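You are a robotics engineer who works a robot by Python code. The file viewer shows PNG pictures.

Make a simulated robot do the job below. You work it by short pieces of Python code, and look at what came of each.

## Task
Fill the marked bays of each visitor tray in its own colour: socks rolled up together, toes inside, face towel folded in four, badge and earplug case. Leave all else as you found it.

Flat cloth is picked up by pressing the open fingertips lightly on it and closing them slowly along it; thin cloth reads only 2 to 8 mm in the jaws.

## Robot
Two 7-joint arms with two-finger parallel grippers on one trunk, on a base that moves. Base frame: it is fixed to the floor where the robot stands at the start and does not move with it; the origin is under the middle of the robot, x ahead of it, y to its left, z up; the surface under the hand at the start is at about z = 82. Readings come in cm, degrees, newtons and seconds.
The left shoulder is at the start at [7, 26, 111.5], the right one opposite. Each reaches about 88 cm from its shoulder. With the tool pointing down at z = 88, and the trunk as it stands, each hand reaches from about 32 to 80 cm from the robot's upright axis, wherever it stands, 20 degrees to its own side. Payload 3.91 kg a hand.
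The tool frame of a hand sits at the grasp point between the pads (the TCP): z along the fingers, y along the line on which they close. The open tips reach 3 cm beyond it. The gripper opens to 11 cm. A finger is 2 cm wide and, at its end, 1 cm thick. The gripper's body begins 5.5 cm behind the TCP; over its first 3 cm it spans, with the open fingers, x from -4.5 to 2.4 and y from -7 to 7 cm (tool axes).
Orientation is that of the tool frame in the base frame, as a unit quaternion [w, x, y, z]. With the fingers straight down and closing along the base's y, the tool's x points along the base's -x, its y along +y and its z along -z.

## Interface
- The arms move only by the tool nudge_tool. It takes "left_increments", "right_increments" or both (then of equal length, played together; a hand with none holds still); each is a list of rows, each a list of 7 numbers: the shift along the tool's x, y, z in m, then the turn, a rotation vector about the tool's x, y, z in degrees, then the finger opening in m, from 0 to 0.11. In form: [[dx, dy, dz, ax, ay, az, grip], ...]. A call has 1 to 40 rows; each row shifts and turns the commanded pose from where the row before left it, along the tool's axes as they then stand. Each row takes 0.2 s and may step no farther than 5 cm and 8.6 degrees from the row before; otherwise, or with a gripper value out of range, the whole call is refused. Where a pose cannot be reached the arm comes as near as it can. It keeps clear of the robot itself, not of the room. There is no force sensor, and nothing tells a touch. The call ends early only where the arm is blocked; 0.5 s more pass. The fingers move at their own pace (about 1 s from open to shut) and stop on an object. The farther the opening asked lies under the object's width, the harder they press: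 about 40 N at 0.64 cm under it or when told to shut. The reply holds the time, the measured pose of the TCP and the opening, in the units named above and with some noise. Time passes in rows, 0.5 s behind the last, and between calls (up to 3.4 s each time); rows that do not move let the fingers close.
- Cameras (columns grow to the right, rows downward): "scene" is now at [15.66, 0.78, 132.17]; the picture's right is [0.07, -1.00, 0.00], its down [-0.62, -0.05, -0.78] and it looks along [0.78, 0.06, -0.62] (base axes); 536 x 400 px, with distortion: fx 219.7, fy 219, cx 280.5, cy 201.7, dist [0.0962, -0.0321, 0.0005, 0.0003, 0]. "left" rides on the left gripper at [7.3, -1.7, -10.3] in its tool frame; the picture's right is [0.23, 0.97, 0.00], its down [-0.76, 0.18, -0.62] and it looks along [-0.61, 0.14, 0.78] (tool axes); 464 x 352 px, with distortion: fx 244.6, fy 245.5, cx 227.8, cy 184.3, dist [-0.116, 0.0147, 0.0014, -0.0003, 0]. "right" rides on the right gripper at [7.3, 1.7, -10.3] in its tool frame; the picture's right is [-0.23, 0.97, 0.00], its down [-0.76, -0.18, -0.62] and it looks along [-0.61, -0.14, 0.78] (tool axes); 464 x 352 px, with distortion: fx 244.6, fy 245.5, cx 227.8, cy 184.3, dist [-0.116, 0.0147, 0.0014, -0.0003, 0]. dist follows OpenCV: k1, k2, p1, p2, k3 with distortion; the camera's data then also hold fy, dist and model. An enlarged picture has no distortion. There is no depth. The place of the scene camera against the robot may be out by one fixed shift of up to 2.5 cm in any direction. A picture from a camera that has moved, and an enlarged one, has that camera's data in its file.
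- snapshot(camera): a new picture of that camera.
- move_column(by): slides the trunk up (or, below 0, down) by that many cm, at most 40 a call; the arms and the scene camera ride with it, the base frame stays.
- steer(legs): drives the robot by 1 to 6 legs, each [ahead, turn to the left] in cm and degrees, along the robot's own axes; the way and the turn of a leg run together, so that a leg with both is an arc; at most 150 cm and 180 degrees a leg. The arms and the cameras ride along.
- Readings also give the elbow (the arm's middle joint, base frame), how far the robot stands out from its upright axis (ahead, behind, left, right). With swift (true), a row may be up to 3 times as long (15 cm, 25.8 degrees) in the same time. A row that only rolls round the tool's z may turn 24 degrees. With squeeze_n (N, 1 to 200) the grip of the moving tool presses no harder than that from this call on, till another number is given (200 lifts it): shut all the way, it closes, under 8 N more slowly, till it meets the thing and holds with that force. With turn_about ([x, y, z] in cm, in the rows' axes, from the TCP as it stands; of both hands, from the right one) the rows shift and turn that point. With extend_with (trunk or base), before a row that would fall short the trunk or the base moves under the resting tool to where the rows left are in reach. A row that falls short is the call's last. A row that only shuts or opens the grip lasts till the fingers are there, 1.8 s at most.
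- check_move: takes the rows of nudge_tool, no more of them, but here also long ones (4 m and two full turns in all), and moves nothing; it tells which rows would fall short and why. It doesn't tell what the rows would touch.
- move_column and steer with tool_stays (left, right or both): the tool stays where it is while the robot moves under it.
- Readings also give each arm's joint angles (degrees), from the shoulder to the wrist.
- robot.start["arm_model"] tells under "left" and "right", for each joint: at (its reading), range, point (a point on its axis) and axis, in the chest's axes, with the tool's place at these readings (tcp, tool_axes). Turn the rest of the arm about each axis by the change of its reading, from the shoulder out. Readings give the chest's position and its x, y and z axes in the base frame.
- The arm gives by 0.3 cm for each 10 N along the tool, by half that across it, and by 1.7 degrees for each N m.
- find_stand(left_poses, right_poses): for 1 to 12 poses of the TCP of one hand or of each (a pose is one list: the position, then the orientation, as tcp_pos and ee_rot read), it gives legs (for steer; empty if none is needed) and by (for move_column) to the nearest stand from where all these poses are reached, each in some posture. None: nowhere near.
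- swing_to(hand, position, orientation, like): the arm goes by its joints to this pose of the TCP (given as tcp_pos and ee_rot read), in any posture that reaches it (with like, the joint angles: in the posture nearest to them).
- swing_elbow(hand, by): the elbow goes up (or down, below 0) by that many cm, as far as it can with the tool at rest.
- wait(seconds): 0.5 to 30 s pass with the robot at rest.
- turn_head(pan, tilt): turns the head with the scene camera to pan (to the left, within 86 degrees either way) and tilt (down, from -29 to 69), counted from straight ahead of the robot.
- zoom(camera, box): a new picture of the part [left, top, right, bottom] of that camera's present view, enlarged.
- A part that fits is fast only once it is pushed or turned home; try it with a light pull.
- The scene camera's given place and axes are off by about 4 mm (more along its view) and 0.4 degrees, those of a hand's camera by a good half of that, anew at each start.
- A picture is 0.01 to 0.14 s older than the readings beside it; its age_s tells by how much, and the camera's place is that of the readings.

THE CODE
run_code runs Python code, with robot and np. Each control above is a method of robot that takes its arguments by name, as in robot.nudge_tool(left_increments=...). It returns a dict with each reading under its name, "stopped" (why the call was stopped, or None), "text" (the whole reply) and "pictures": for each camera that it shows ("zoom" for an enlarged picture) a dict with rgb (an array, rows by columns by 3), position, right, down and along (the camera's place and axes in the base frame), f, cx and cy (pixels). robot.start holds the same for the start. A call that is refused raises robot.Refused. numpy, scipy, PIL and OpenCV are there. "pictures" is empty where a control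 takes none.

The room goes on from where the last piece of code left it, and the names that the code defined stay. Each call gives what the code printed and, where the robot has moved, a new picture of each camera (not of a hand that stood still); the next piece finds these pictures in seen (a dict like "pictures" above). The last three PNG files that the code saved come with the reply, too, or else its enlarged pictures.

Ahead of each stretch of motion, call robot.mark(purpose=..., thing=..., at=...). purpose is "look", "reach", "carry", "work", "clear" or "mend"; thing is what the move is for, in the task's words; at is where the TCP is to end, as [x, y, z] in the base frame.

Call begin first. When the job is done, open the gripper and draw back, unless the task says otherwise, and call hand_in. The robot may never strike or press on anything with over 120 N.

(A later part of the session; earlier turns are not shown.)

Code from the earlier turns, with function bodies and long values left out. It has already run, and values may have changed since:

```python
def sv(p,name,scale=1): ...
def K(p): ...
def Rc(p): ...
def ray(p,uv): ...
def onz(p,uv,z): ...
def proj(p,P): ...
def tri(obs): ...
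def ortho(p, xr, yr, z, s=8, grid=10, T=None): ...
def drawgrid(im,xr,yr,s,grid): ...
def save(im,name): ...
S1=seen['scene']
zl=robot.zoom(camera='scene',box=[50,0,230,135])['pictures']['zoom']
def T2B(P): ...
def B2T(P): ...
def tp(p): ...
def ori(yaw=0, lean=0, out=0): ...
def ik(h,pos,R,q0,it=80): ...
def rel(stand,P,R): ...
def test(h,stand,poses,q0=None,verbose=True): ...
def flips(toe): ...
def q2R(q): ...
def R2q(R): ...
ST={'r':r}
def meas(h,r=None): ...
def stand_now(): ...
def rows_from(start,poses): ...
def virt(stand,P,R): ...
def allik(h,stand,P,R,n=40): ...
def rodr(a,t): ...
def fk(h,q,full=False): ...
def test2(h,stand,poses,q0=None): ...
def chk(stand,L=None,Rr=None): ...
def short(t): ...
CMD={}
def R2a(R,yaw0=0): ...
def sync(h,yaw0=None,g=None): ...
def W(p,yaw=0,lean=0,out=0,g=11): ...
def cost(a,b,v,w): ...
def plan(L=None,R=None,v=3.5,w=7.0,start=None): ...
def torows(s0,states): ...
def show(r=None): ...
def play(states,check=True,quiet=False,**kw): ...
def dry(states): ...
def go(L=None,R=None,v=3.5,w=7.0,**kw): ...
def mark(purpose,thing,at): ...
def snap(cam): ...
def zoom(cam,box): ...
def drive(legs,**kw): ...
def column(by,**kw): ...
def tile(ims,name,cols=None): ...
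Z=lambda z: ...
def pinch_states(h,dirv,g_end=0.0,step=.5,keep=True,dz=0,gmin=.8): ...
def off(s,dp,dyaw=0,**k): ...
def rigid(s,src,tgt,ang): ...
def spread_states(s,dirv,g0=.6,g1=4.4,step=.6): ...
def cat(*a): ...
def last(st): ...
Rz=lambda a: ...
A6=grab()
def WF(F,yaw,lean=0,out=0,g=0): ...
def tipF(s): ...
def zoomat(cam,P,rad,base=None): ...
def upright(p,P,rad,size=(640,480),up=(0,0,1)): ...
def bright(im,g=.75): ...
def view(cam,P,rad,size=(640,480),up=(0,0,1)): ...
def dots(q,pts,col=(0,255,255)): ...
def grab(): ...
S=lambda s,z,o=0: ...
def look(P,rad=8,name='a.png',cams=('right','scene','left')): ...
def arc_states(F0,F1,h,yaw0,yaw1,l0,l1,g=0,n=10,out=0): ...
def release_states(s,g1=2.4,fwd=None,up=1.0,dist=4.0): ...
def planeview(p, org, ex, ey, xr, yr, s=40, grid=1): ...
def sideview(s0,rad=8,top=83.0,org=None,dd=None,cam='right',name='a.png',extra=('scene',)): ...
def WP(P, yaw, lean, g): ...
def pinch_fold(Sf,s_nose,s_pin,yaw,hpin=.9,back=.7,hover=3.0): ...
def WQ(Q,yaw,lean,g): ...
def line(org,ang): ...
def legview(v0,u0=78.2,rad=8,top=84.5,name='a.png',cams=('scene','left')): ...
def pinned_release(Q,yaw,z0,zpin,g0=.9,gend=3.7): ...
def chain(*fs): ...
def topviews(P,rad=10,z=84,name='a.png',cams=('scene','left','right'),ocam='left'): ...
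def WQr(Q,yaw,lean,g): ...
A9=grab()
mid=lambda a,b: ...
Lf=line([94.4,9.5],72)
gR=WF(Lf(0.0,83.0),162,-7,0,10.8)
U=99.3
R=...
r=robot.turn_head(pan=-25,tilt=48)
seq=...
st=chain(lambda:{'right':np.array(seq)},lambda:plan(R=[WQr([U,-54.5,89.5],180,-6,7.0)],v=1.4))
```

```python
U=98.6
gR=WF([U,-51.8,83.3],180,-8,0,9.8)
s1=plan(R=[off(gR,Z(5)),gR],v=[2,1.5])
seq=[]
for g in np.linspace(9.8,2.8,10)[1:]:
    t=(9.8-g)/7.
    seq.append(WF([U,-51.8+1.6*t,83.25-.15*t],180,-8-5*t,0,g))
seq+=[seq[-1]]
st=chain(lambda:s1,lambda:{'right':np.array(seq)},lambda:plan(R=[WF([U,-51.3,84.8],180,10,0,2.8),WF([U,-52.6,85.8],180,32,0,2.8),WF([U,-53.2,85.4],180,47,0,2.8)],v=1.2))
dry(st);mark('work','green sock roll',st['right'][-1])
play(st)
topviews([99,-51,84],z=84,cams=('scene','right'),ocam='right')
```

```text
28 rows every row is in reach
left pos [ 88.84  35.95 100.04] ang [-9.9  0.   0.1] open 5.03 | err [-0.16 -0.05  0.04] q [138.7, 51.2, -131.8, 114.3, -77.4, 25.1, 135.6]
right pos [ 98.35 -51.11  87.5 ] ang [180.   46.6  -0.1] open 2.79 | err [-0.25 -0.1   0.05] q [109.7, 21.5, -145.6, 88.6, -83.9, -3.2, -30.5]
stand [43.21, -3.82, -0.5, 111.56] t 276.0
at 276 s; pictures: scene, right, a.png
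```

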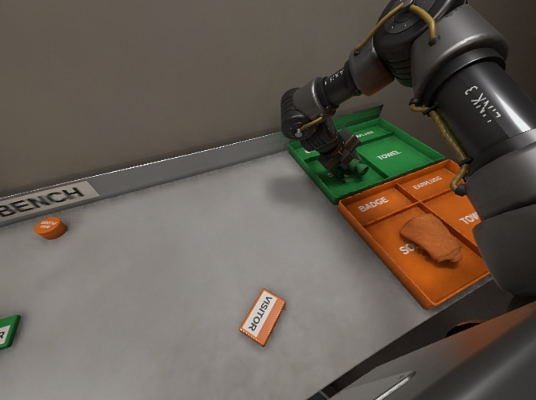

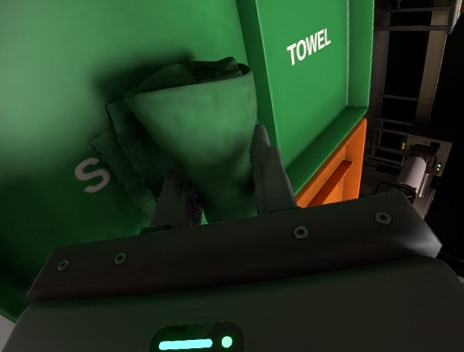

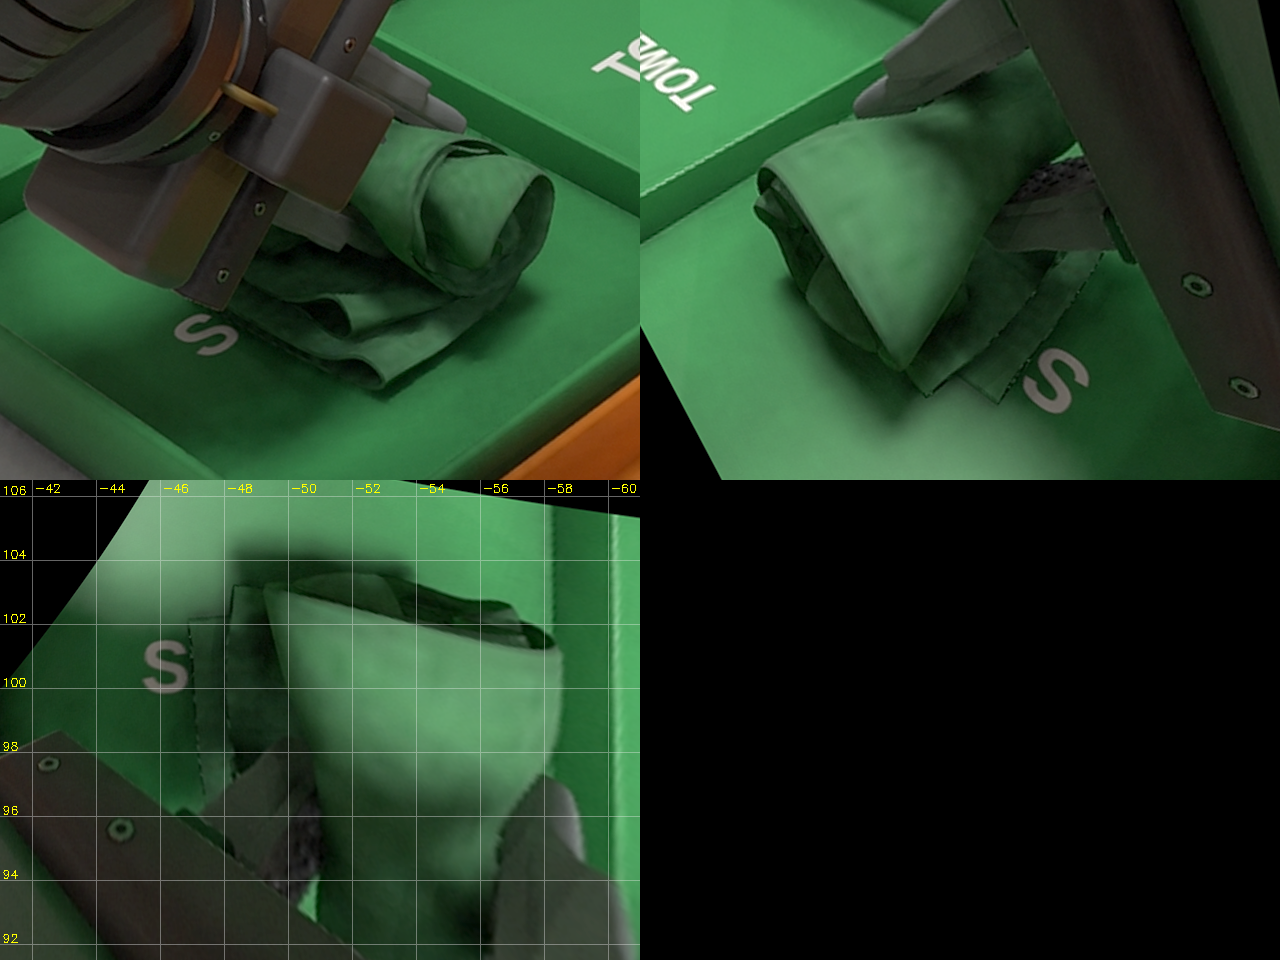

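```python
seq=[WQr([U,v,z],180,l,g) for g,l,v,z in [(3.3,41,-53.7,86.3),(4.0,34,-53.0,86.3),(4.8,27,-52.3,86.2),(5.6,20,-51.8,86.0),(6.4,13,-51.4,85.7),(7.0,6,-51.2,85.3),(7.2,0,-51.2,85.0)]]
st=chain(lambda:{'right':np.array(seq)},lambda:plan(R=[off(CMD['right'],[0,0,5]),W([98,-41,100],175,0,0,7)],v=[1.6,3]))
dry(st);mark('clear','green sock roll',st['right'][-1])
play(st)
topviews([99,-51,84],z=84,cams=('scene','right'),ocam='right')
tile([view('scene',[68,-52,84],10)['rgb'],view('right',[68,-52,84],10)['rgb']],'b.png',2)
```

```text
16 rows every row is in reach
left pos [ 88.84  35.93 100.05] ang [-9.9  0.   0.1] open 5.03 | err [-0.16 -0.07  0.05] q [138.6, 51.2, -131.8, 114.3, -77.4, 25.1, 135.6]
right pos [ 97.7  -41.02 100.15] ang [175.1   0.2  -0.1] open 7.07 | err [-0.3  -0.02  0.15] q [128.8, 37.3, -129.9, 92.4, -74.7, 29.1, -37.3]
stand [43.22, -3.86, -0.5, 111.58] t 279.8
at 280 s; pictures: scene, right, a.png, b.png
```

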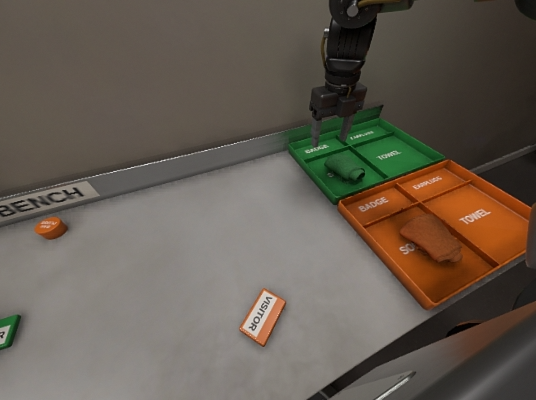

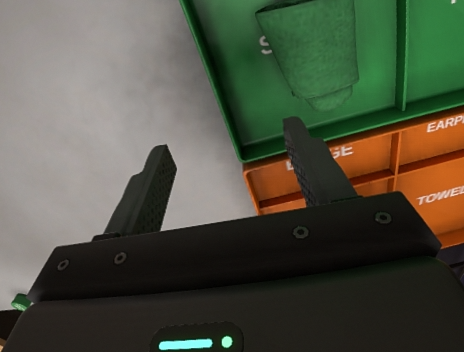

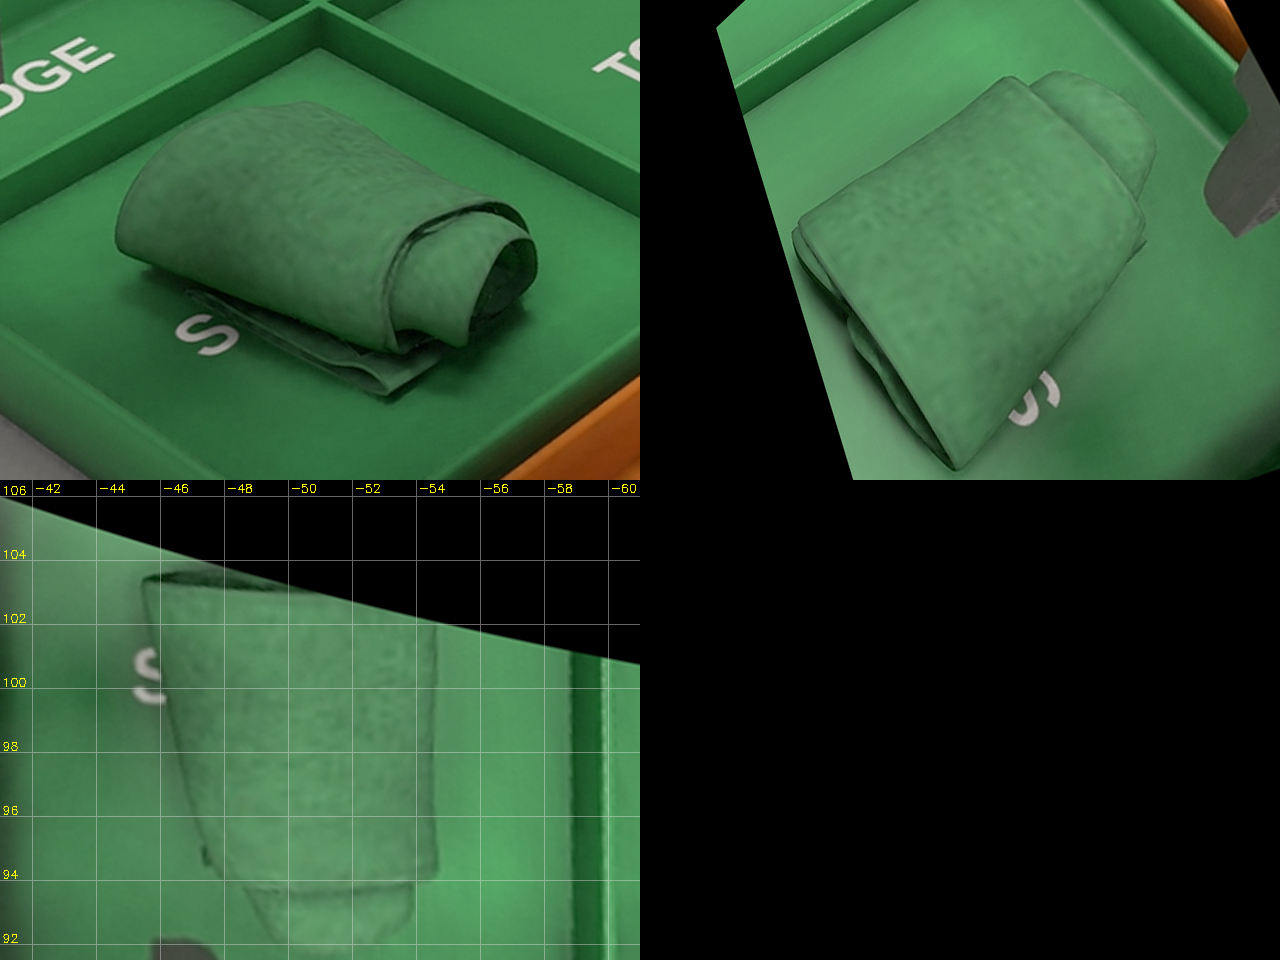

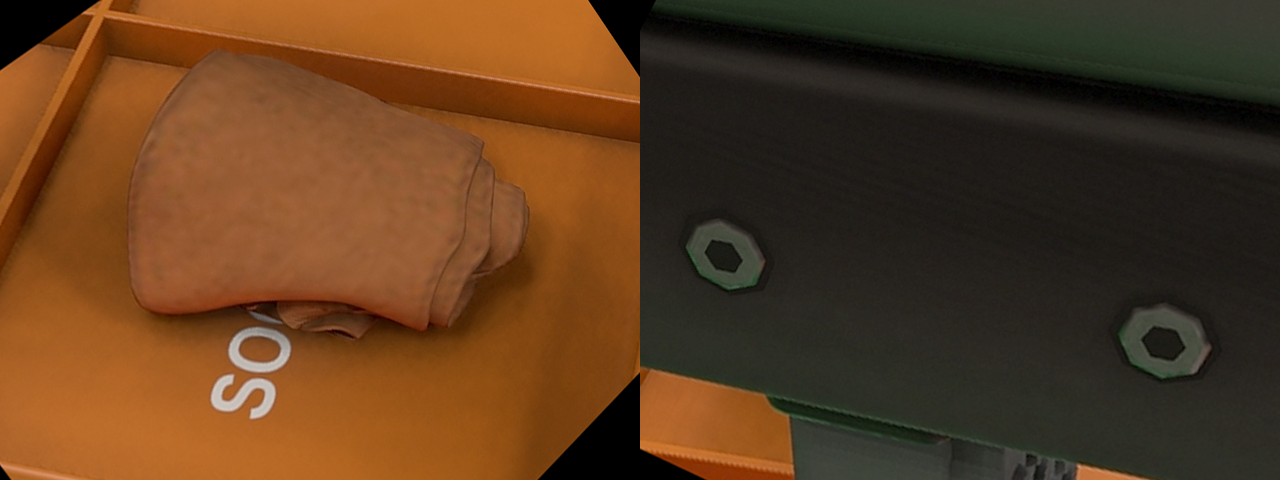

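```python
mark('look','face towels',[89,36,100])
r=robot.turn_head(pan=40,tilt=45);ST['r']=r
GS=view('scene',[103,54,83],17,(800,600));GL=view('left',[103,54,83],17,(800,600))
OS=view('scene',[77,56,84],15,(800,600));OL=view('left',[79,53,84],15,(800,600))
tile([GS['rgb'],GL['rgb']],'a.png',2);tile([OS['rgb'],OL['rgb']],'b.png',2)
```

```text
at 282 s; pictures: scene, a.png, b.png
```

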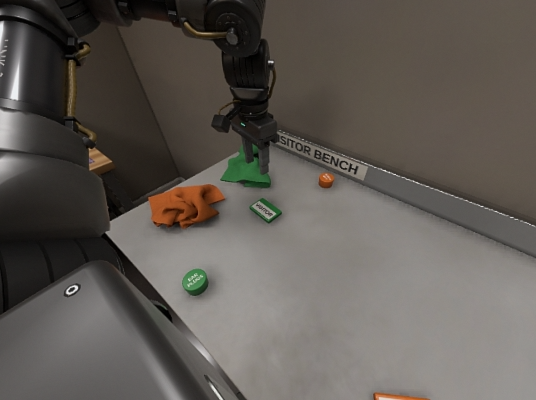

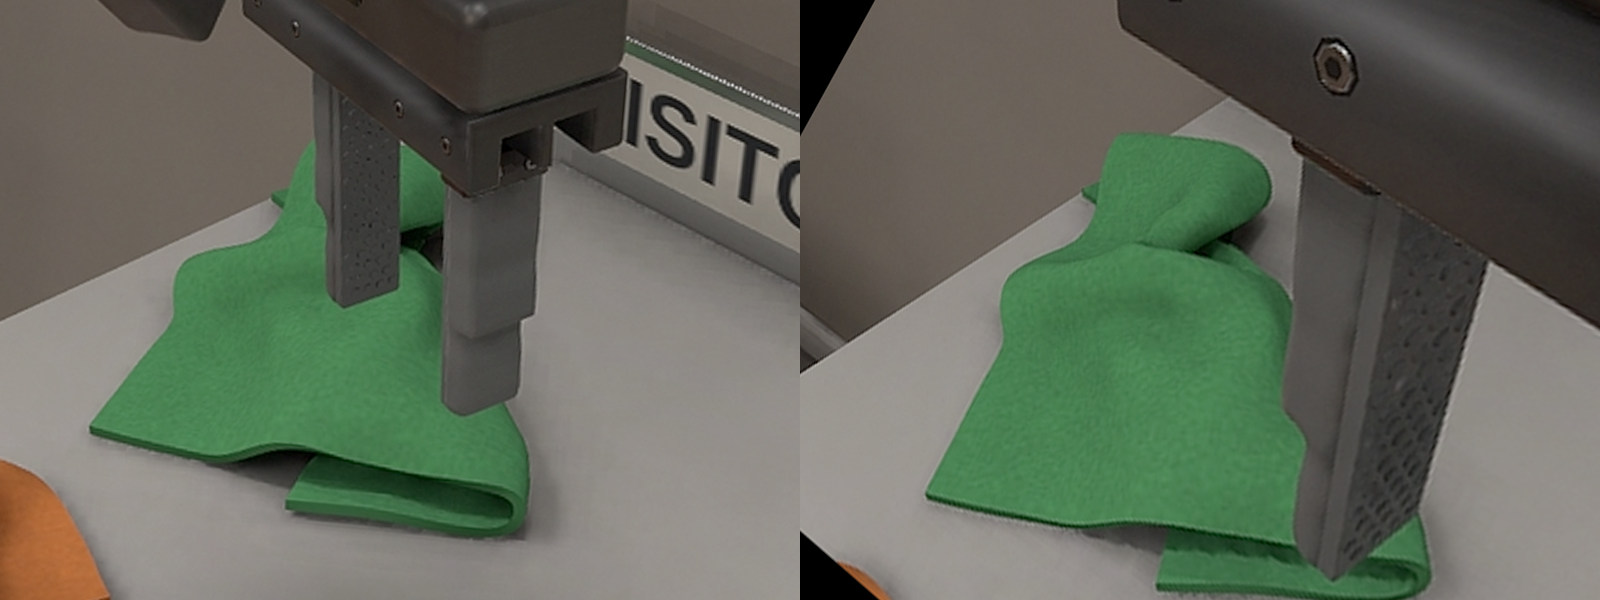

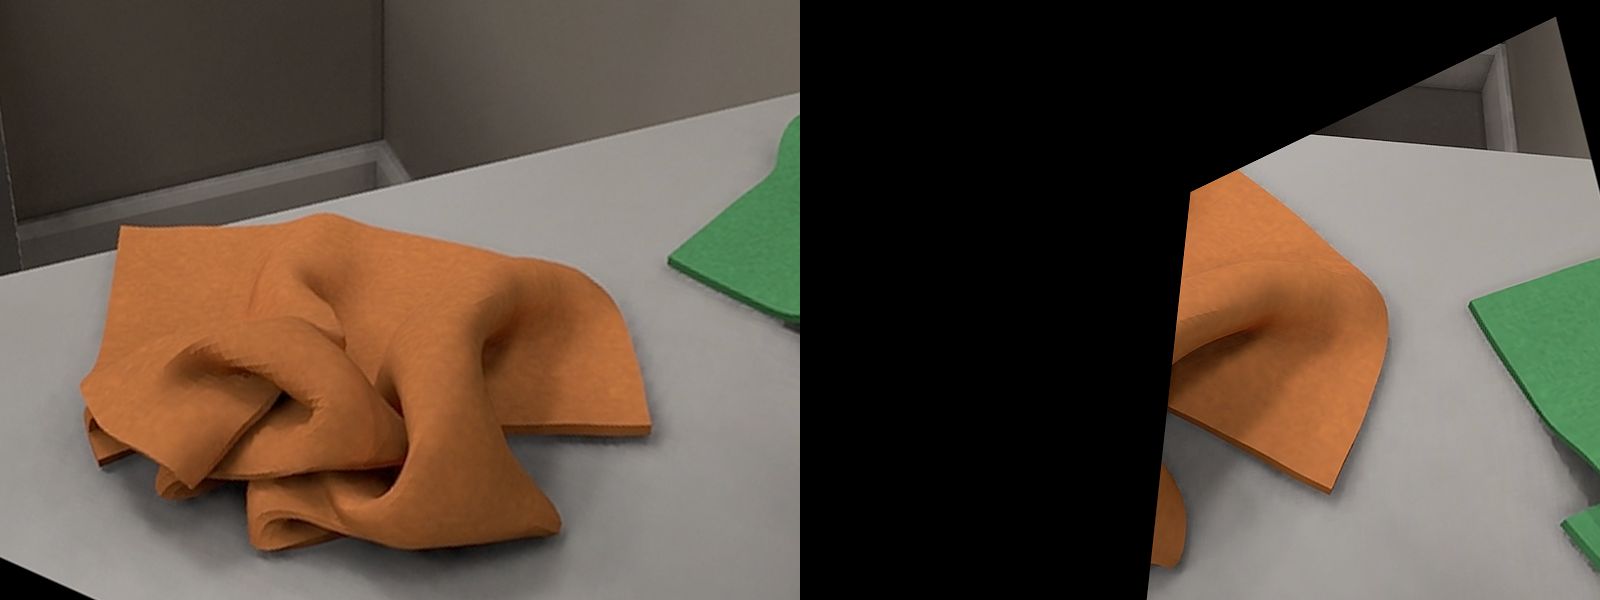

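```python
S1t=tp(S1);zlt=tp(zl)
tile([bright(ortho(p,(62,94),(40,72),82.6,s=20,grid=2)) for p in (A9['left'],OS,zlt,A6['left'])],'a.png',2)
print('O2',tri([(OS,(651,427)),(OL,(1332-800,487))]),tri([(zlt,(451/1.5,167/1.5)),(OL,(1332-800,487))]))
print('O1',tri([(OS,(121,227)),(zlt,(112/1.5,292/1.5))]))
print('G1',tri([(GS,(90,428)),(GL,(926-800,493))]),'G2',tri([(GS,(286,505)),(GL,(1157-800,583))]),'G4',tri([(GS,(271,197)),(GL,(1083-800,190))]))
sv(A9['left'],'b.png',2)
```

```text
O2 (array([83.96107558, 47.43135037, 82.25154979]), [0.63, 0.63]) (array([84.25000598, 46.87445453, 83.0819962 ]), [0.23, 0.23])
O1 (array([68.38260269, 63.82756855, 84.28649616]), [0.01, 0.01])
G1 (array([89.33586298, 56.37180696, 81.78211314]), [0.65, 0.65]) G2 (array([91.56216983, 46.85342356, 82.84283721]), [0.62, 0.62]) G4 (array([101.905874  ,  60.30478611,  86.007498  ]), [0.58, 0.58])
at 282 s; pictures: a.png, b.png
```

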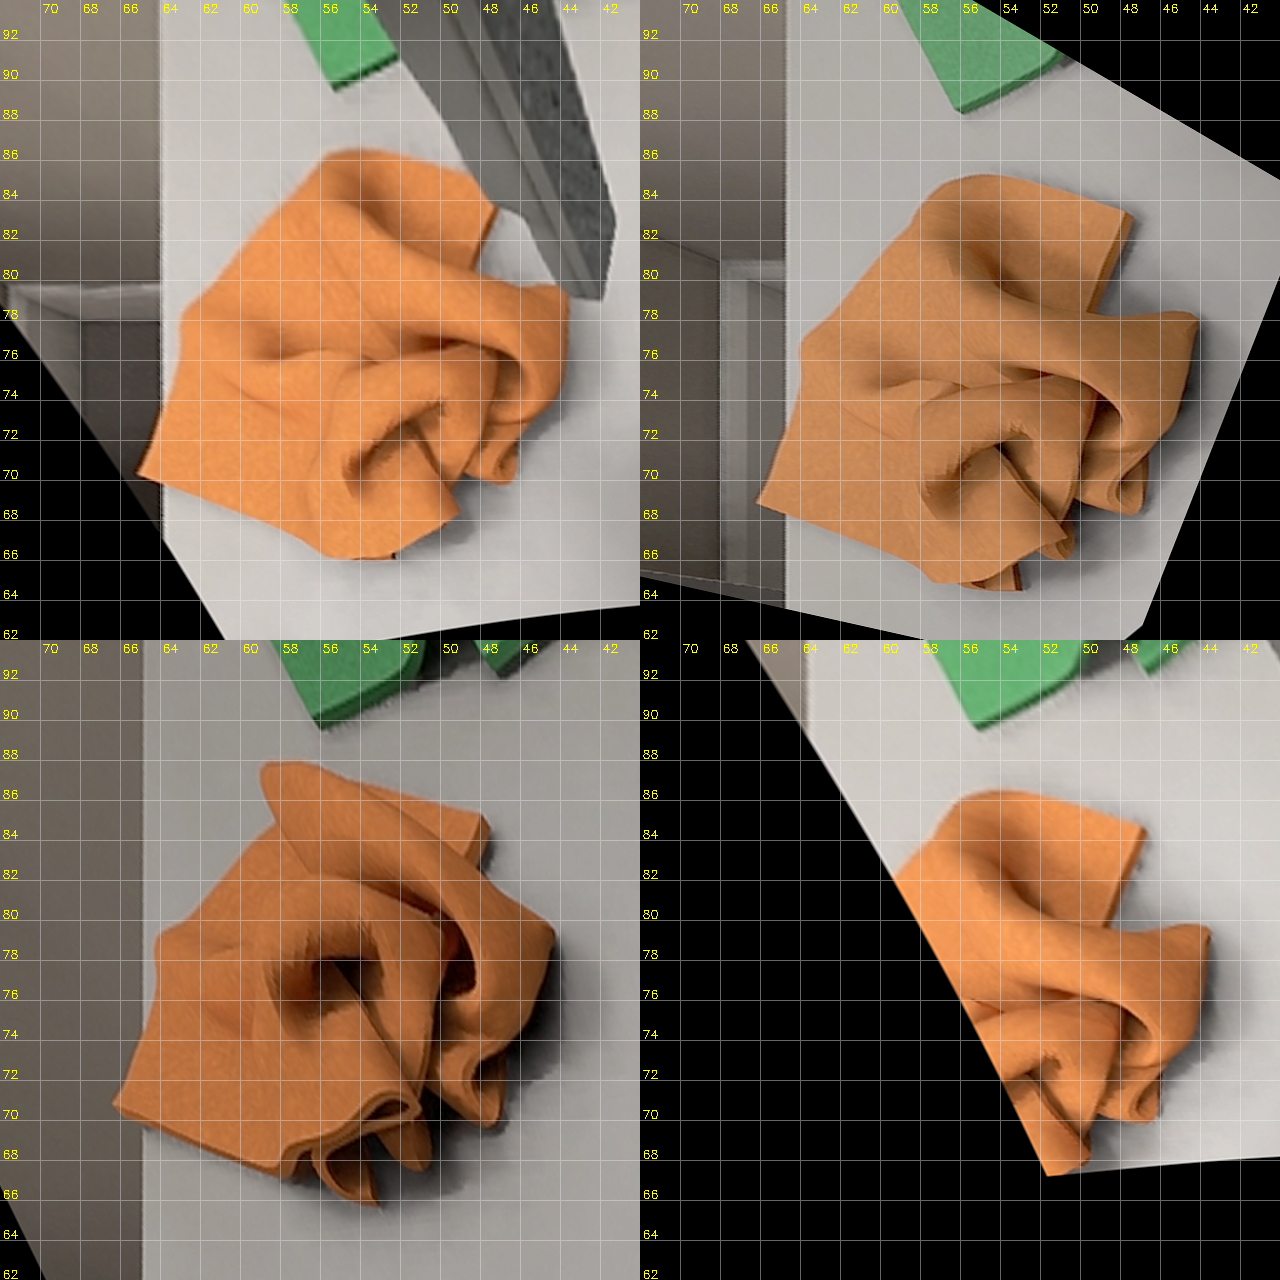

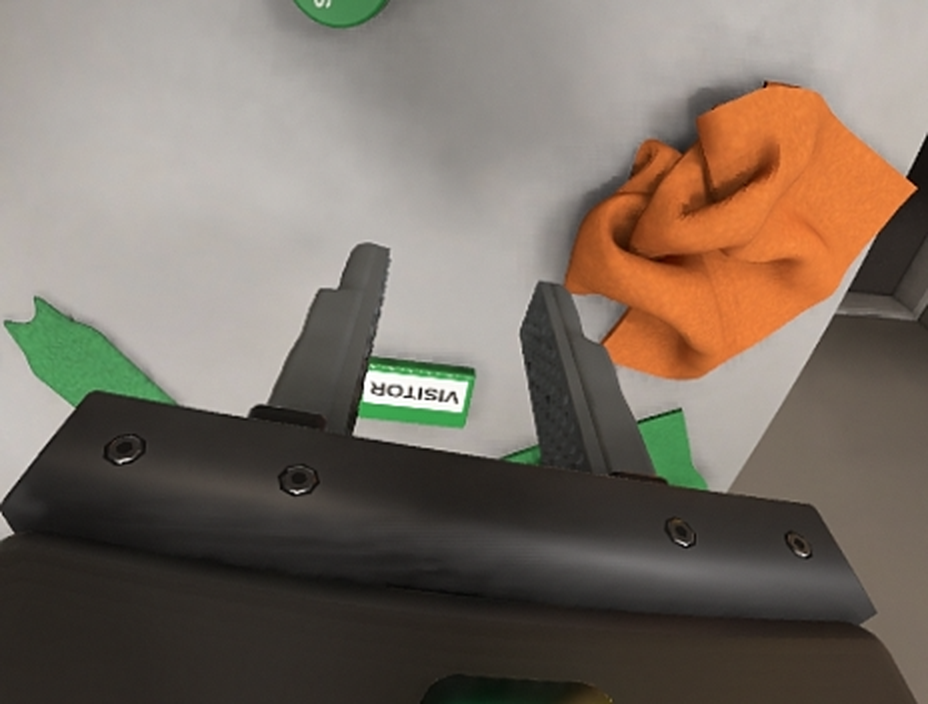

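```python
O1=np.array([70.3,65.3,0]);a1=np.array([.454,-.891,0]);Y1=-153
c=O1+4.5*a1
st=plan(L=[W([80,50,99],-80,g=4.6),W(c+Z(92),Y1,g=4.4),W(c+Z(88),Y1,g=4.4)],v=[3.5,3.5,2],w=8)
dry(st);mark('reach','orange face towel',c+Z(85.2))
play(st)
A13=grab()
tile([bright(ortho(A13['left'],(62,82),(48,72),82.6,s=26,grid=2)),view('scene',c+Z(84),10)['rgb']],'a.png',2)
```

```text
27 rows left hand would fall short: row 9, 10, 11, 12, 13, 14, 15, 16, 17, 18, 19, 20 (row 9: joint 3, 5 at its end; short by 1.6 cm and 6.0 degrees; another posture of the arm reaches the last pose)
CHECK FAILED 0 left hand would fall short: row 9, 10, 11, 12, 13, 14, 15, 16, 17, 18, 19, 20 (row 9: joint 3, 5 at its end; short by 1.6 cm and 6.0 degrees; another posture of the arm reaches the last pose)
Traceback (most recent call last):
  File "code94", line 6, in <module>
    play(st)
    ~~~~^^^^
  File "code13", line 55, in play
    print('CHECK FAILED',i,short(c['text']));raise RuntimeError('unreachable')
                                             ^^^^^^^^^^^^^^^^^^^^^^^^^^^^^^^^^
RuntimeError: unreachable
at 282 s; pictures: scene
```

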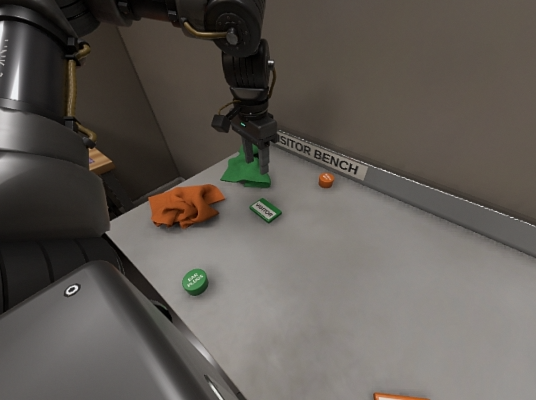

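```python
def vdry(stand,L=None,R=None,show_=True):
    # waypoints given for the virtual stand, begun from the present posture
    kw={}
    n=max(len(L or []),len(R or []))
    for h,ps in (('left',L),('right',R)):
        if ps:
            ps=list(ps)+[ps[-1]]*(n-len(ps))
            kw[h+'_increments']=rows_from(meas(h),[(*virt(stand,s[:3],ori(*s[3:6])),5) for s in ps])
    t=short(robot.check_move(**kw)['text'])
    if show_: print(stand,t[:330])
    return t
for hd in (0,20,35):
  for zc in (111.5,120,126.5):
    vdry((43.2,-3.8,hd,zc),L=[W([80,50,zc-11],-60+hd),W(c+Z(98),-110),W(c+Z(92),Y1),W(c+Z(85.2),Y1),W(c+Z(100),Y1),W([76,45,zc-8],-140)])
```

```text
(43.2, -3.8, 0, 111.5) left hand would fall short: row 1, 2, 3, 4, 5, 6 (row 1: joint 3, 5 at its end; short by 5.2 cm and 16.0 degrees; another posture of the arm reaches the last pose)
(43.2, -3.8, 0, 120) left hand would fall short: row 1, 2, 3, 4, 5, 6 (row 1: joint 3, 5 at its end; short by 5.2 cm and 16.0 degrees; another posture of the arm reaches the last pose)
(43.2, -3.8, 0, 126.5) left hand would fall short: row 1, 2, 3, 4, 5, 6 (row 1: joint 3, 5 at its end; short by 5.2 cm and 16.0 degrees; another posture of the arm reaches the last pose)
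(43.2, -3.8, 20, 111.5) every row is in reach
(43.2, -3.8, 20, 120) every row is in reach
(43.2, -3.8, 20, 126.5) every row is in reach
(43.2, -3.8, 35, 111.5) every row is in reach
(43.2, -3.8, 35, 120) every row is in reach
(43.2, -3.8, 35, 126.5) every row is in reach
at 282 s; pictures: scene
```

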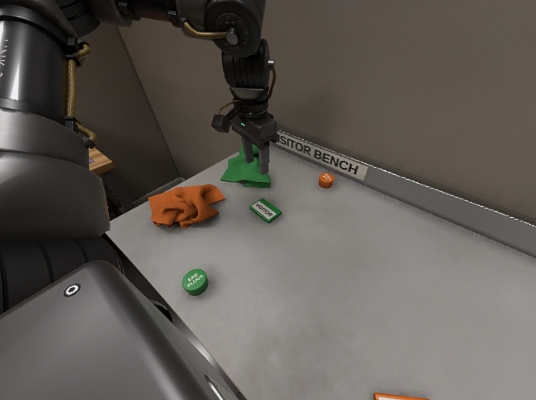

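```python
mark('reach','orange face towel',c+Z(85.2))
go(L=[W([95,38,100],-60,g=4.4)],R=[W([87,-32,102],200,0,-15,5)],w=8)
drive([[0,22]])
st=plan(L=[W(c+[0,-1,93],-135,g=4.4),W(c+Z(88),Y1,g=4.4)],v=[3.5,2],w=8)
dry(st);play(st)
r=robot.turn_head(pan=25,tilt=45);ST['r']=r
A13=grab()
tile([bright(ortho(A13['left'],(62,82),(48,72),82.6,s=26,grid=2)),view('scene',c+Z(84),10)['rgb']],'a.png',2)
```

```text
left pos [ 94.87  37.88 100.02] ang [-59.9   0.3   0. ] open 4.46 | err [-0.13 -0.12  0.02] q [135.3, 44.5, -137.2, 98.2, -73.6, 28.1, 75.4]
right pos [ 86.69 -32.31 102.17] ang [199.7   0.1 -15.1] open 4.99 | err [-0.31 -0.31  0.17] q [137.3, 47.0, -117.3, 133.6, -68.0, 15.0, -25.0]
stand [43.21, -3.86, -0.5, 111.55] t 284.0
left pos [ 75.66  54.15 100.07] ang [-38.1   0.4  -0.1] open 4.46 | err [0. 0. 0.] q [135.2, 44.6, -137.2, 98.3, -73.6, 28.0, 75.5]
right pos [ 94.26 -14.23 102.2 ] ang [221.6   0.  -15.1] open 4.99 | err [0. 0. 0.] q [138.0, 46.8, -118.5, 133.4, -67.2, 15.1, -25.2]
stand [43.37, -3.89, 21.2, 111.54] t 285.7
17 rows every row is in reach
left pos [72.45 61.1  87.89] ang [-153.1   -0.1    0.1] open 4.46 | err [ 0.11 -0.19 -0.11] q [117.9, 55.6, -131.5, 91.5, -71.9, 14.8, -51.7]
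right pos [ 94.17 -14.12 102.25] ang [221.6   0.  -15.1] open 4.99 | err [-0.09  0.11  0.05] q [137.9, 46.8, -118.5, 133.5, -67.2, 14.9, -25.1]
stand [43.33, -3.75, 21.1, 111.55] t 289.6
at 291 s; pictures: scene, right, left, a.png
```

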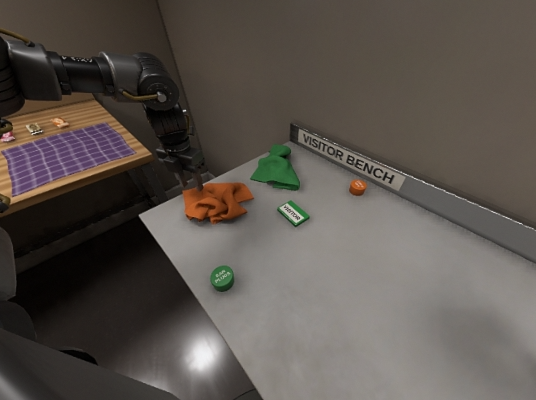

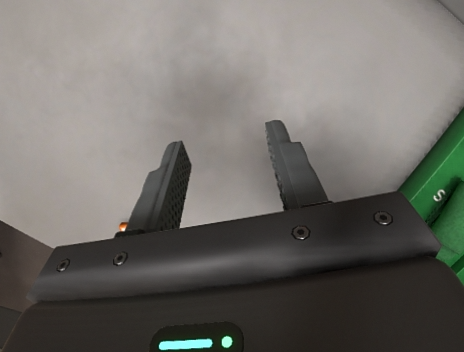

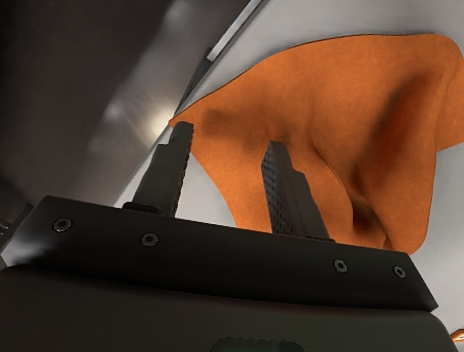

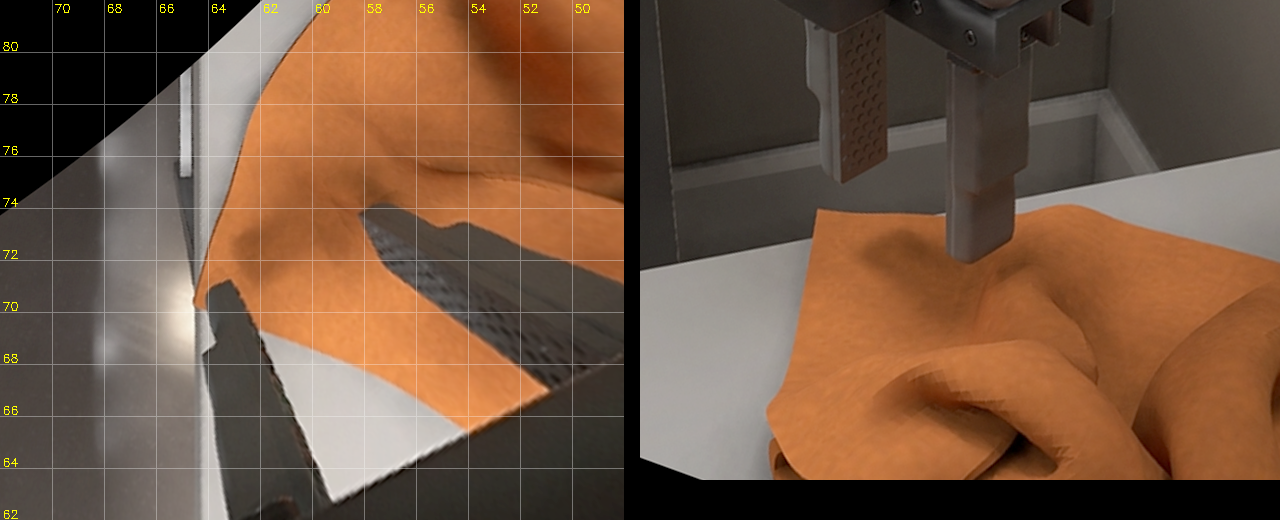

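```python
O1=np.array([70.5,64.6,0]);a1=np.array([.423,-.906,0]);Y1=-155
c=O1+4.1*a1
st=chain(lambda:plan(L=[W(c+Z(85.25),Y1,g=4.0)],v=1.0),lambda:{'left':CMD['left'][None]})
mark('reach','orange face towel',c+Z(85.2))
play(st)
v1=view('left',c+Z(83),7)
play({'left':pinch_states('left',a1,dz=-.05,gmin=1.1)})
tile([v1['rgb'],view('left',c+Z(83),7)['rgb'],view('scene',c+Z(84),8)['rgb']],'a.png',2)
```

```text
left pos [72.34 60.82 85.48] ang [-155.    -0.1    0. ] open 4.06 | err [ 0.11 -0.07  0.23] q [113.3, 56.6, -128.6, 91.5, -71.0, 12.0, -53.6]
right pos [ 94.11 -14.23 102.29] ang [221.6   0.  -15.2] open 4.99 | err [-0.15  0.01  0.09] q [138.1, 46.8, -118.4, 133.4, -67.2, 15.2, -25.2]
stand [43.31, -3.89, 21.1, 111.36] t 292.1
left pos [72.82 59.57 85.43] ang [-155.    -0.2   -0.1] open 0.48 | err [-0.03  0.    0.23] q [112.9, 55.9, -127.7, 93.4, -71.0, 11.3, -51.0]
right pos [ 94.12 -14.24 102.29] ang [221.6   0.  -15.2] open 4.99 | err [-0.14 -0.    0.09] q [138.1, 46.7, -118.4, 133.4, -67.3, 15.2, -25.2]
stand [43.31, -3.9, 21.1, 111.36] t 294.0
at 294 s; pictures: scene, left, a.png
```

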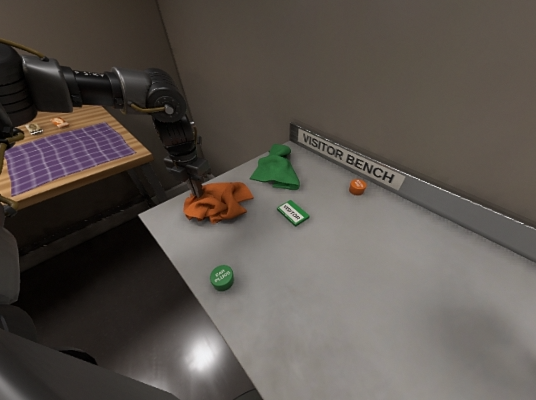

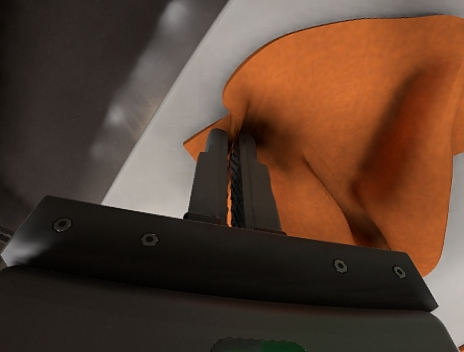

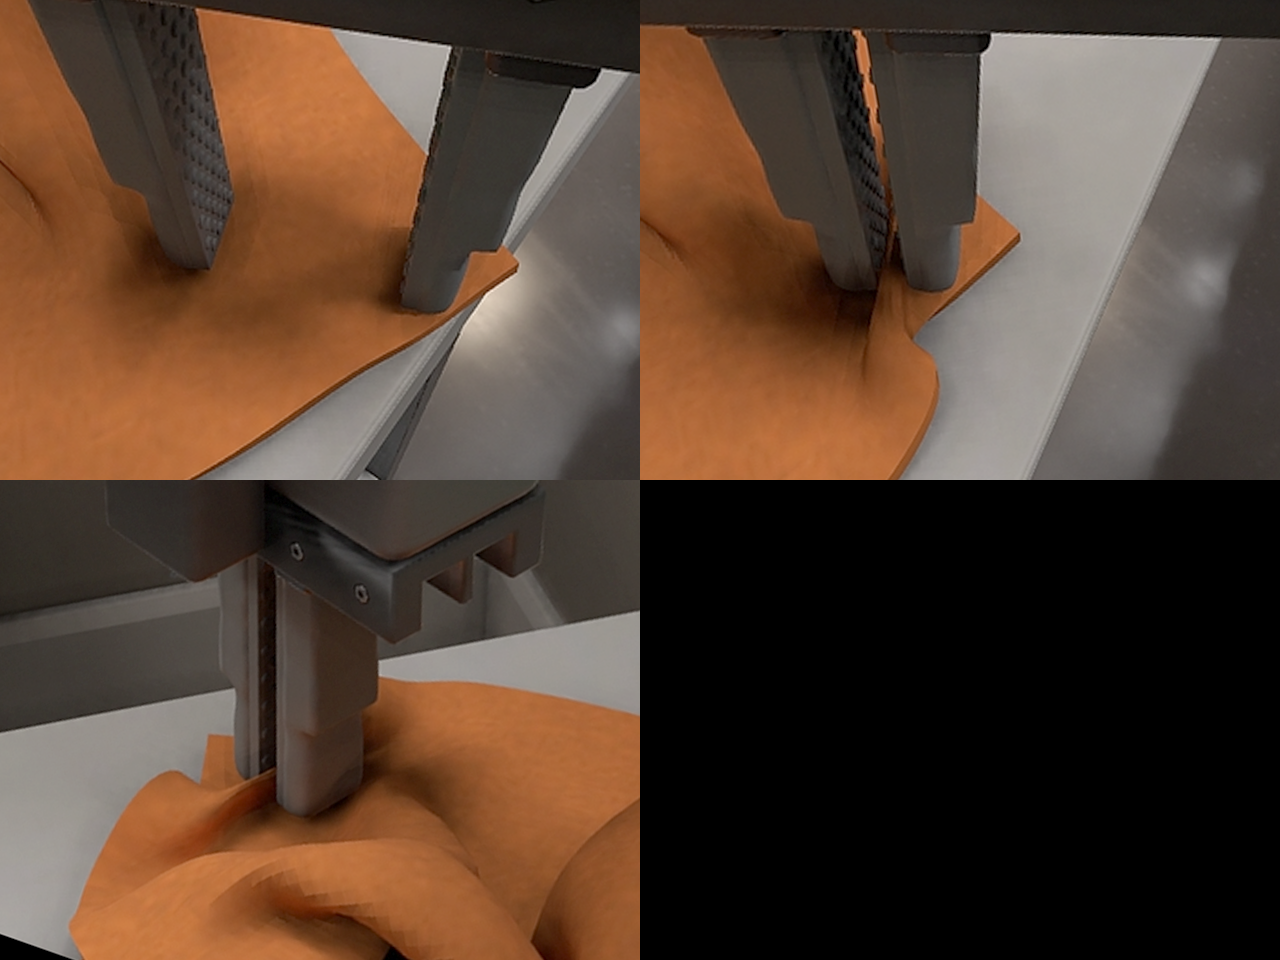

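```python
st=plan(L=[W([73.5,58,93],Y1,g=0),W([76,52,104.5],Y1+5,g=0)],v=2.3);dry(st)
mark('carry','orange face towel',[76,52,124])
play(st)
sv(view('scene',[75,54,92],18,(800,700)),'a.png')
```

```text
12 rows every row is in reach
left pos [ 75.99  52.14 104.69] ang [-149.8    0.1    0.3] open 0.45 | err [-0.01  0.14  0.19] q [139.2, 41.6, -135.5, 97.4, -77.3, 33.4, -36.1]
right pos [ 94.15 -14.05 102.2 ] ang [221.6   0.  -15.1] open 4.99 | err [-0.11  0.18  0.  ] q [138.0, 46.7, -118.5, 133.5, -67.2, 15.0, -25.2]
stand [43.24, -3.75, 21.1, 111.4] t 296.9
at 297 s; pictures: scene, left, a.png
```

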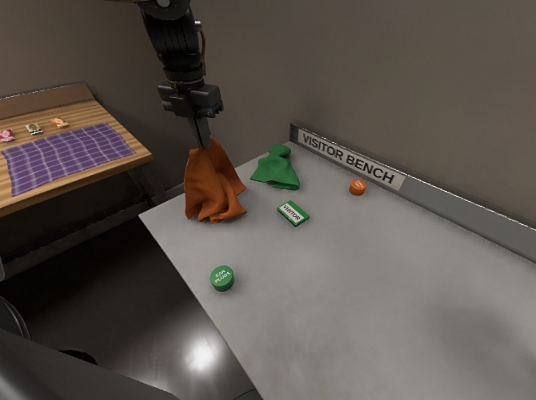

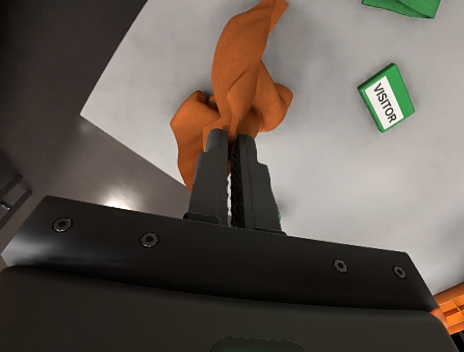

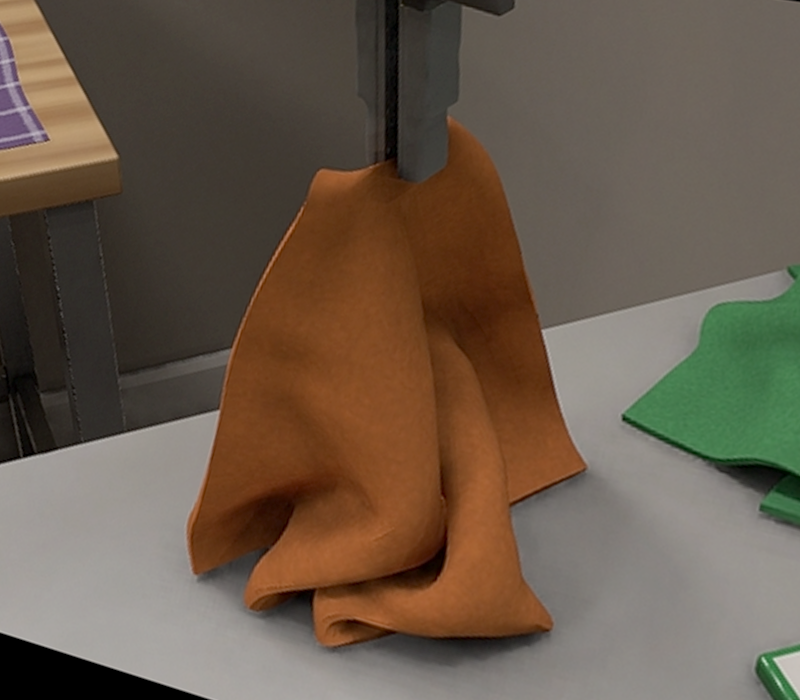

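```python
mark('carry','orange face towel',[76,52,123])
column(18)
sv(view('scene',[76,53,103],26,(700,800)),'a.png')
```

```text
left pos [ 76.01  52.14 122.45] ang [-149.8   -0.     0.3] open 0.45 | err [0. 0. 0.] q [139.5, 41.5, -136.0, 97.5, -76.9, 33.5, -36.0]
right pos [ 94.23 -14.1  120.18] ang [221.6   0.  -15.1] open 4.99 | err [0. 0. 0.] q [137.9, 46.8, -118.5, 133.5, -67.2, 15.0, -25.1]
stand [43.26, -3.89, 21.1, 129.57] t 299.8
at 300 s; pictures: scene, right, left, a.png
```

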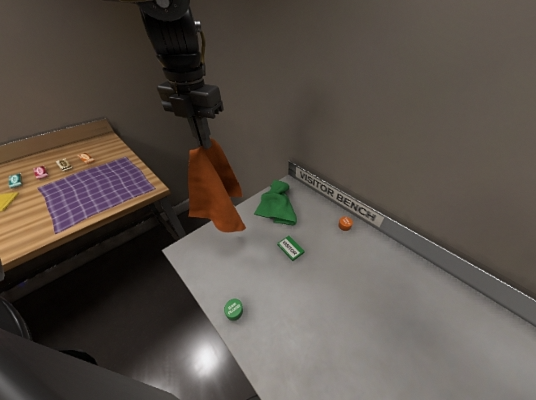

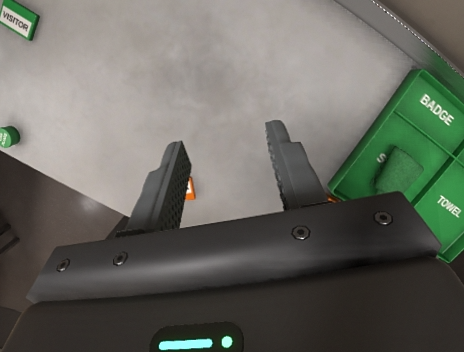

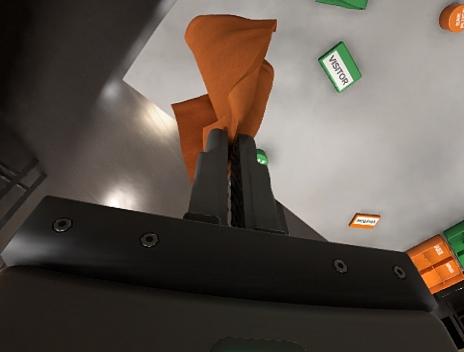

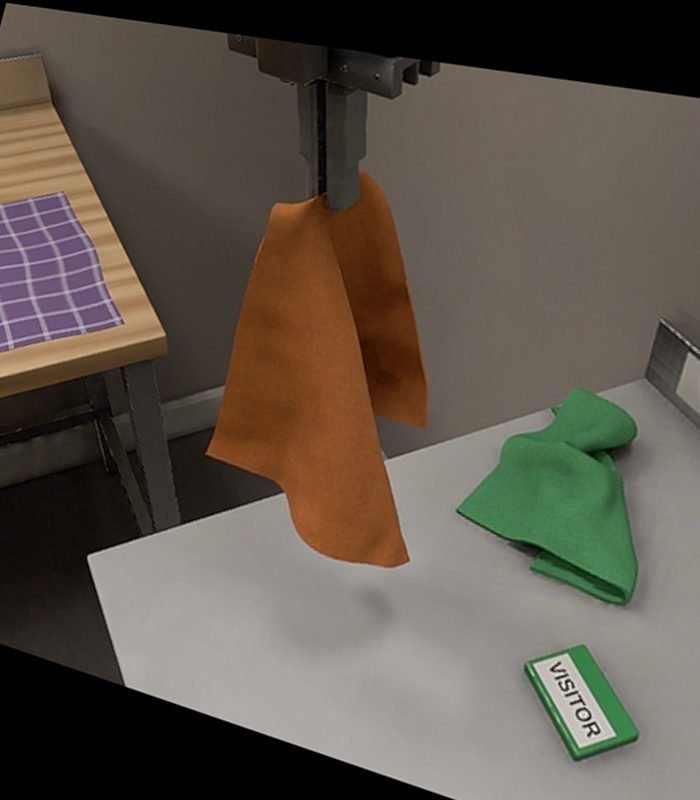

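```python
A14=grab()
vS=view('scene',[76,53,103],26,(700,800))
vL=zoom('left',[140,0,320,200]);sv(vL,'a.png',1.6)
print(vL['rgb'].shape)
for n,ps,pl in (('O4',(206,454),(172,103)),('O2',(426,426),(276,20)),('bot',(409,562),(274,68))):
    print(n,tri([(vS,ps),(A14['left'],pl)]))
```

```text
(354, 464, 3)
O4 (array([66.15247829, 54.96771365, 99.08691418]), [1.08, 1.08])
O2 (array([83.25185897, 51.99502054, 98.62982766]), [1.04, 1.04])
bot (array([78.96107904, 45.6817017 , 90.98478651]), [1.05, 1.05])
at 303 s; pictures: a.png
```

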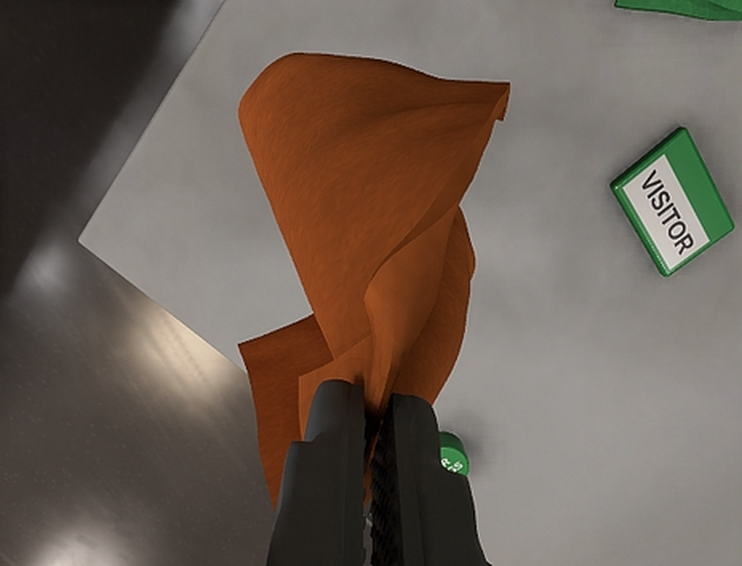

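```python
HL=np.array([94,24,122.5])
u_=lambda a:np.array([np.cos(np.radians(a)),np.sin(np.radians(a)),0])
C=np.array([94,24,98.])+10.5*u_(-127)
zt=ori(233,0,-70)[:,2];print(zt,ori(233,0,-70)[:,0])
pre=WF(C-10*zt+Z(0),233,0,-70,5.5)
L=[W([86,42,122.5],-118,g=0),W(HL,-80,g=0)]
R=[W([86,-10,112],226,0,-40,5.5),pre]
st=plan(L,R,v=2.6,w=6);dry(st)
vd=dict(left=np.array([L[-1]]*3),right=np.array([WF(C+2.5*zt,233,0,-70,5.5),WF(C+2.5*zt+[0,-5,12],260,0,-35,0),W(HL+22*u_(-69),291,0,0,0)]))
dry(cat(st,vd))
```

```text
[ 0.56552114  0.7504719  -0.34202014] [0.20583286 0.27314943 0.93969262]
16 rows right hand would fall short: row 3, 4, 5, 6, 7, 8, 9, 10, 11, 12, 13, 14, 15, 16 (row 3: joint 4 at its end; short by 1.0 cm and 2.0 degrees; another posture of the arm reaches the last pose)
19 rows right hand would fall short: row 3, 4, 5, 6, 7, 8, 9, 10, 11, 12, 13, 14, 15, 16, 17, 18 (row 3: joint 4 at its end; short by 1.0 cm and 2.0 degrees; another posture of the arm reaches the last pose)
at 306 s; pictures: scene
```

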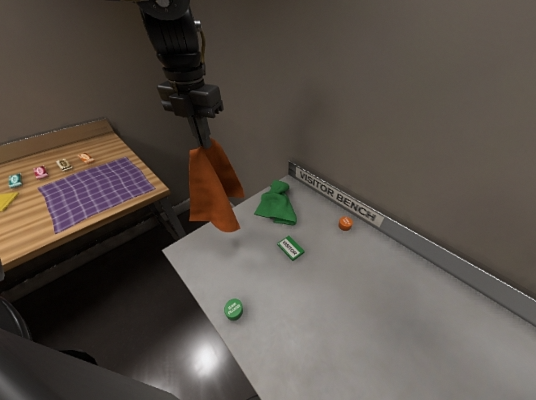

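```python
def trial(HL,ad,tilt,lift=122.5):
    HL=np.array([HL[0],HL[1],lift]);C=np.array([HL[0],HL[1],lift-24.5])+10.5*u_(ad+180)
    yr=ad+180;yl=ad-180+137-90
    zt=ori(yr,0,-tilt)[:,2]
    pre=WF(C-10*zt,yr,0,-tilt,5.5)
    L=[W([86,42,lift],(yl-150)/2,g=0),W(HL,yl,g=0)]
    m=(CMD['right']+pre)/2;m[5]=-28;m[:2]+=u_(21)[:2]*4;m[2]-=2
    st=plan(L,[m,pre],v=2.6,w=6)
    vd=plan([L[-1],L[-1],W(HL+[-3,-3,-2],-90),W(HL+[-6,-4,-4],-114)],[WF(C+2.5*zt,yr,0,-tilt,5.5),WF(C+2.5*zt,yr,0,-tilt,0),WF(C+[6,-6,10],(yr+291)/2,0,-tilt/2,0),W(HL+[-6,-4,-4]+22*u_(-69),291,0,0,0)],start=last(st))
    print(HL,ad,tilt,end=' ');dry(cat(st,vd));return st
for HL in ([94,24],[98,22],[96,16]):
    for ad in (53,70,90):
        trial(HL,ad,68)
```

```text
[ 94.   24.  122.5] 53 68 39 rows right hand would fall short: row 12, 13, 14, 15, 16, 37, 38 (row 12: joint 3, 4 at its end; short by 2.0 cm and 5.0 degrees; another posture of the arm reaches the last pose)
[ 94.   24.  122.5] 70 68 39 rows every row is in reach
[ 94.   24.  122.5] 90 68 43 rows every row is in reach
[ 98.   22.  122.5] 53 68 40 rows right hand would fall short: row 11, 12, 13, 14, 15, 16, 17, 18, 19, 20, 21 (row 11: joint 3, 5 at its end; short by 1.7 cm and 0.0 degrees; another posture of the arm reaches the last pose)
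[ 98.   22.  122.5] 70 68 41 rows every row is in reach
[ 98.   22.  122.5] 90 68 43 rows every row is in reach
[ 96.   16.  122.5] 53 68 42 rows right hand would fall short: row 6, 7, 8, 9, 10, 11 (row 6: joint 3, 4 at its end; short by 2.3 cm and 6.0 degrees; another posture of the arm reaches the last pose)
[ 96.   16.  122.5] 70 68 42 rows every row is in reach
[ 96.   16.  122.5] 90 68 45 rows every row is in reach
at 306 s; pictures: scene
```

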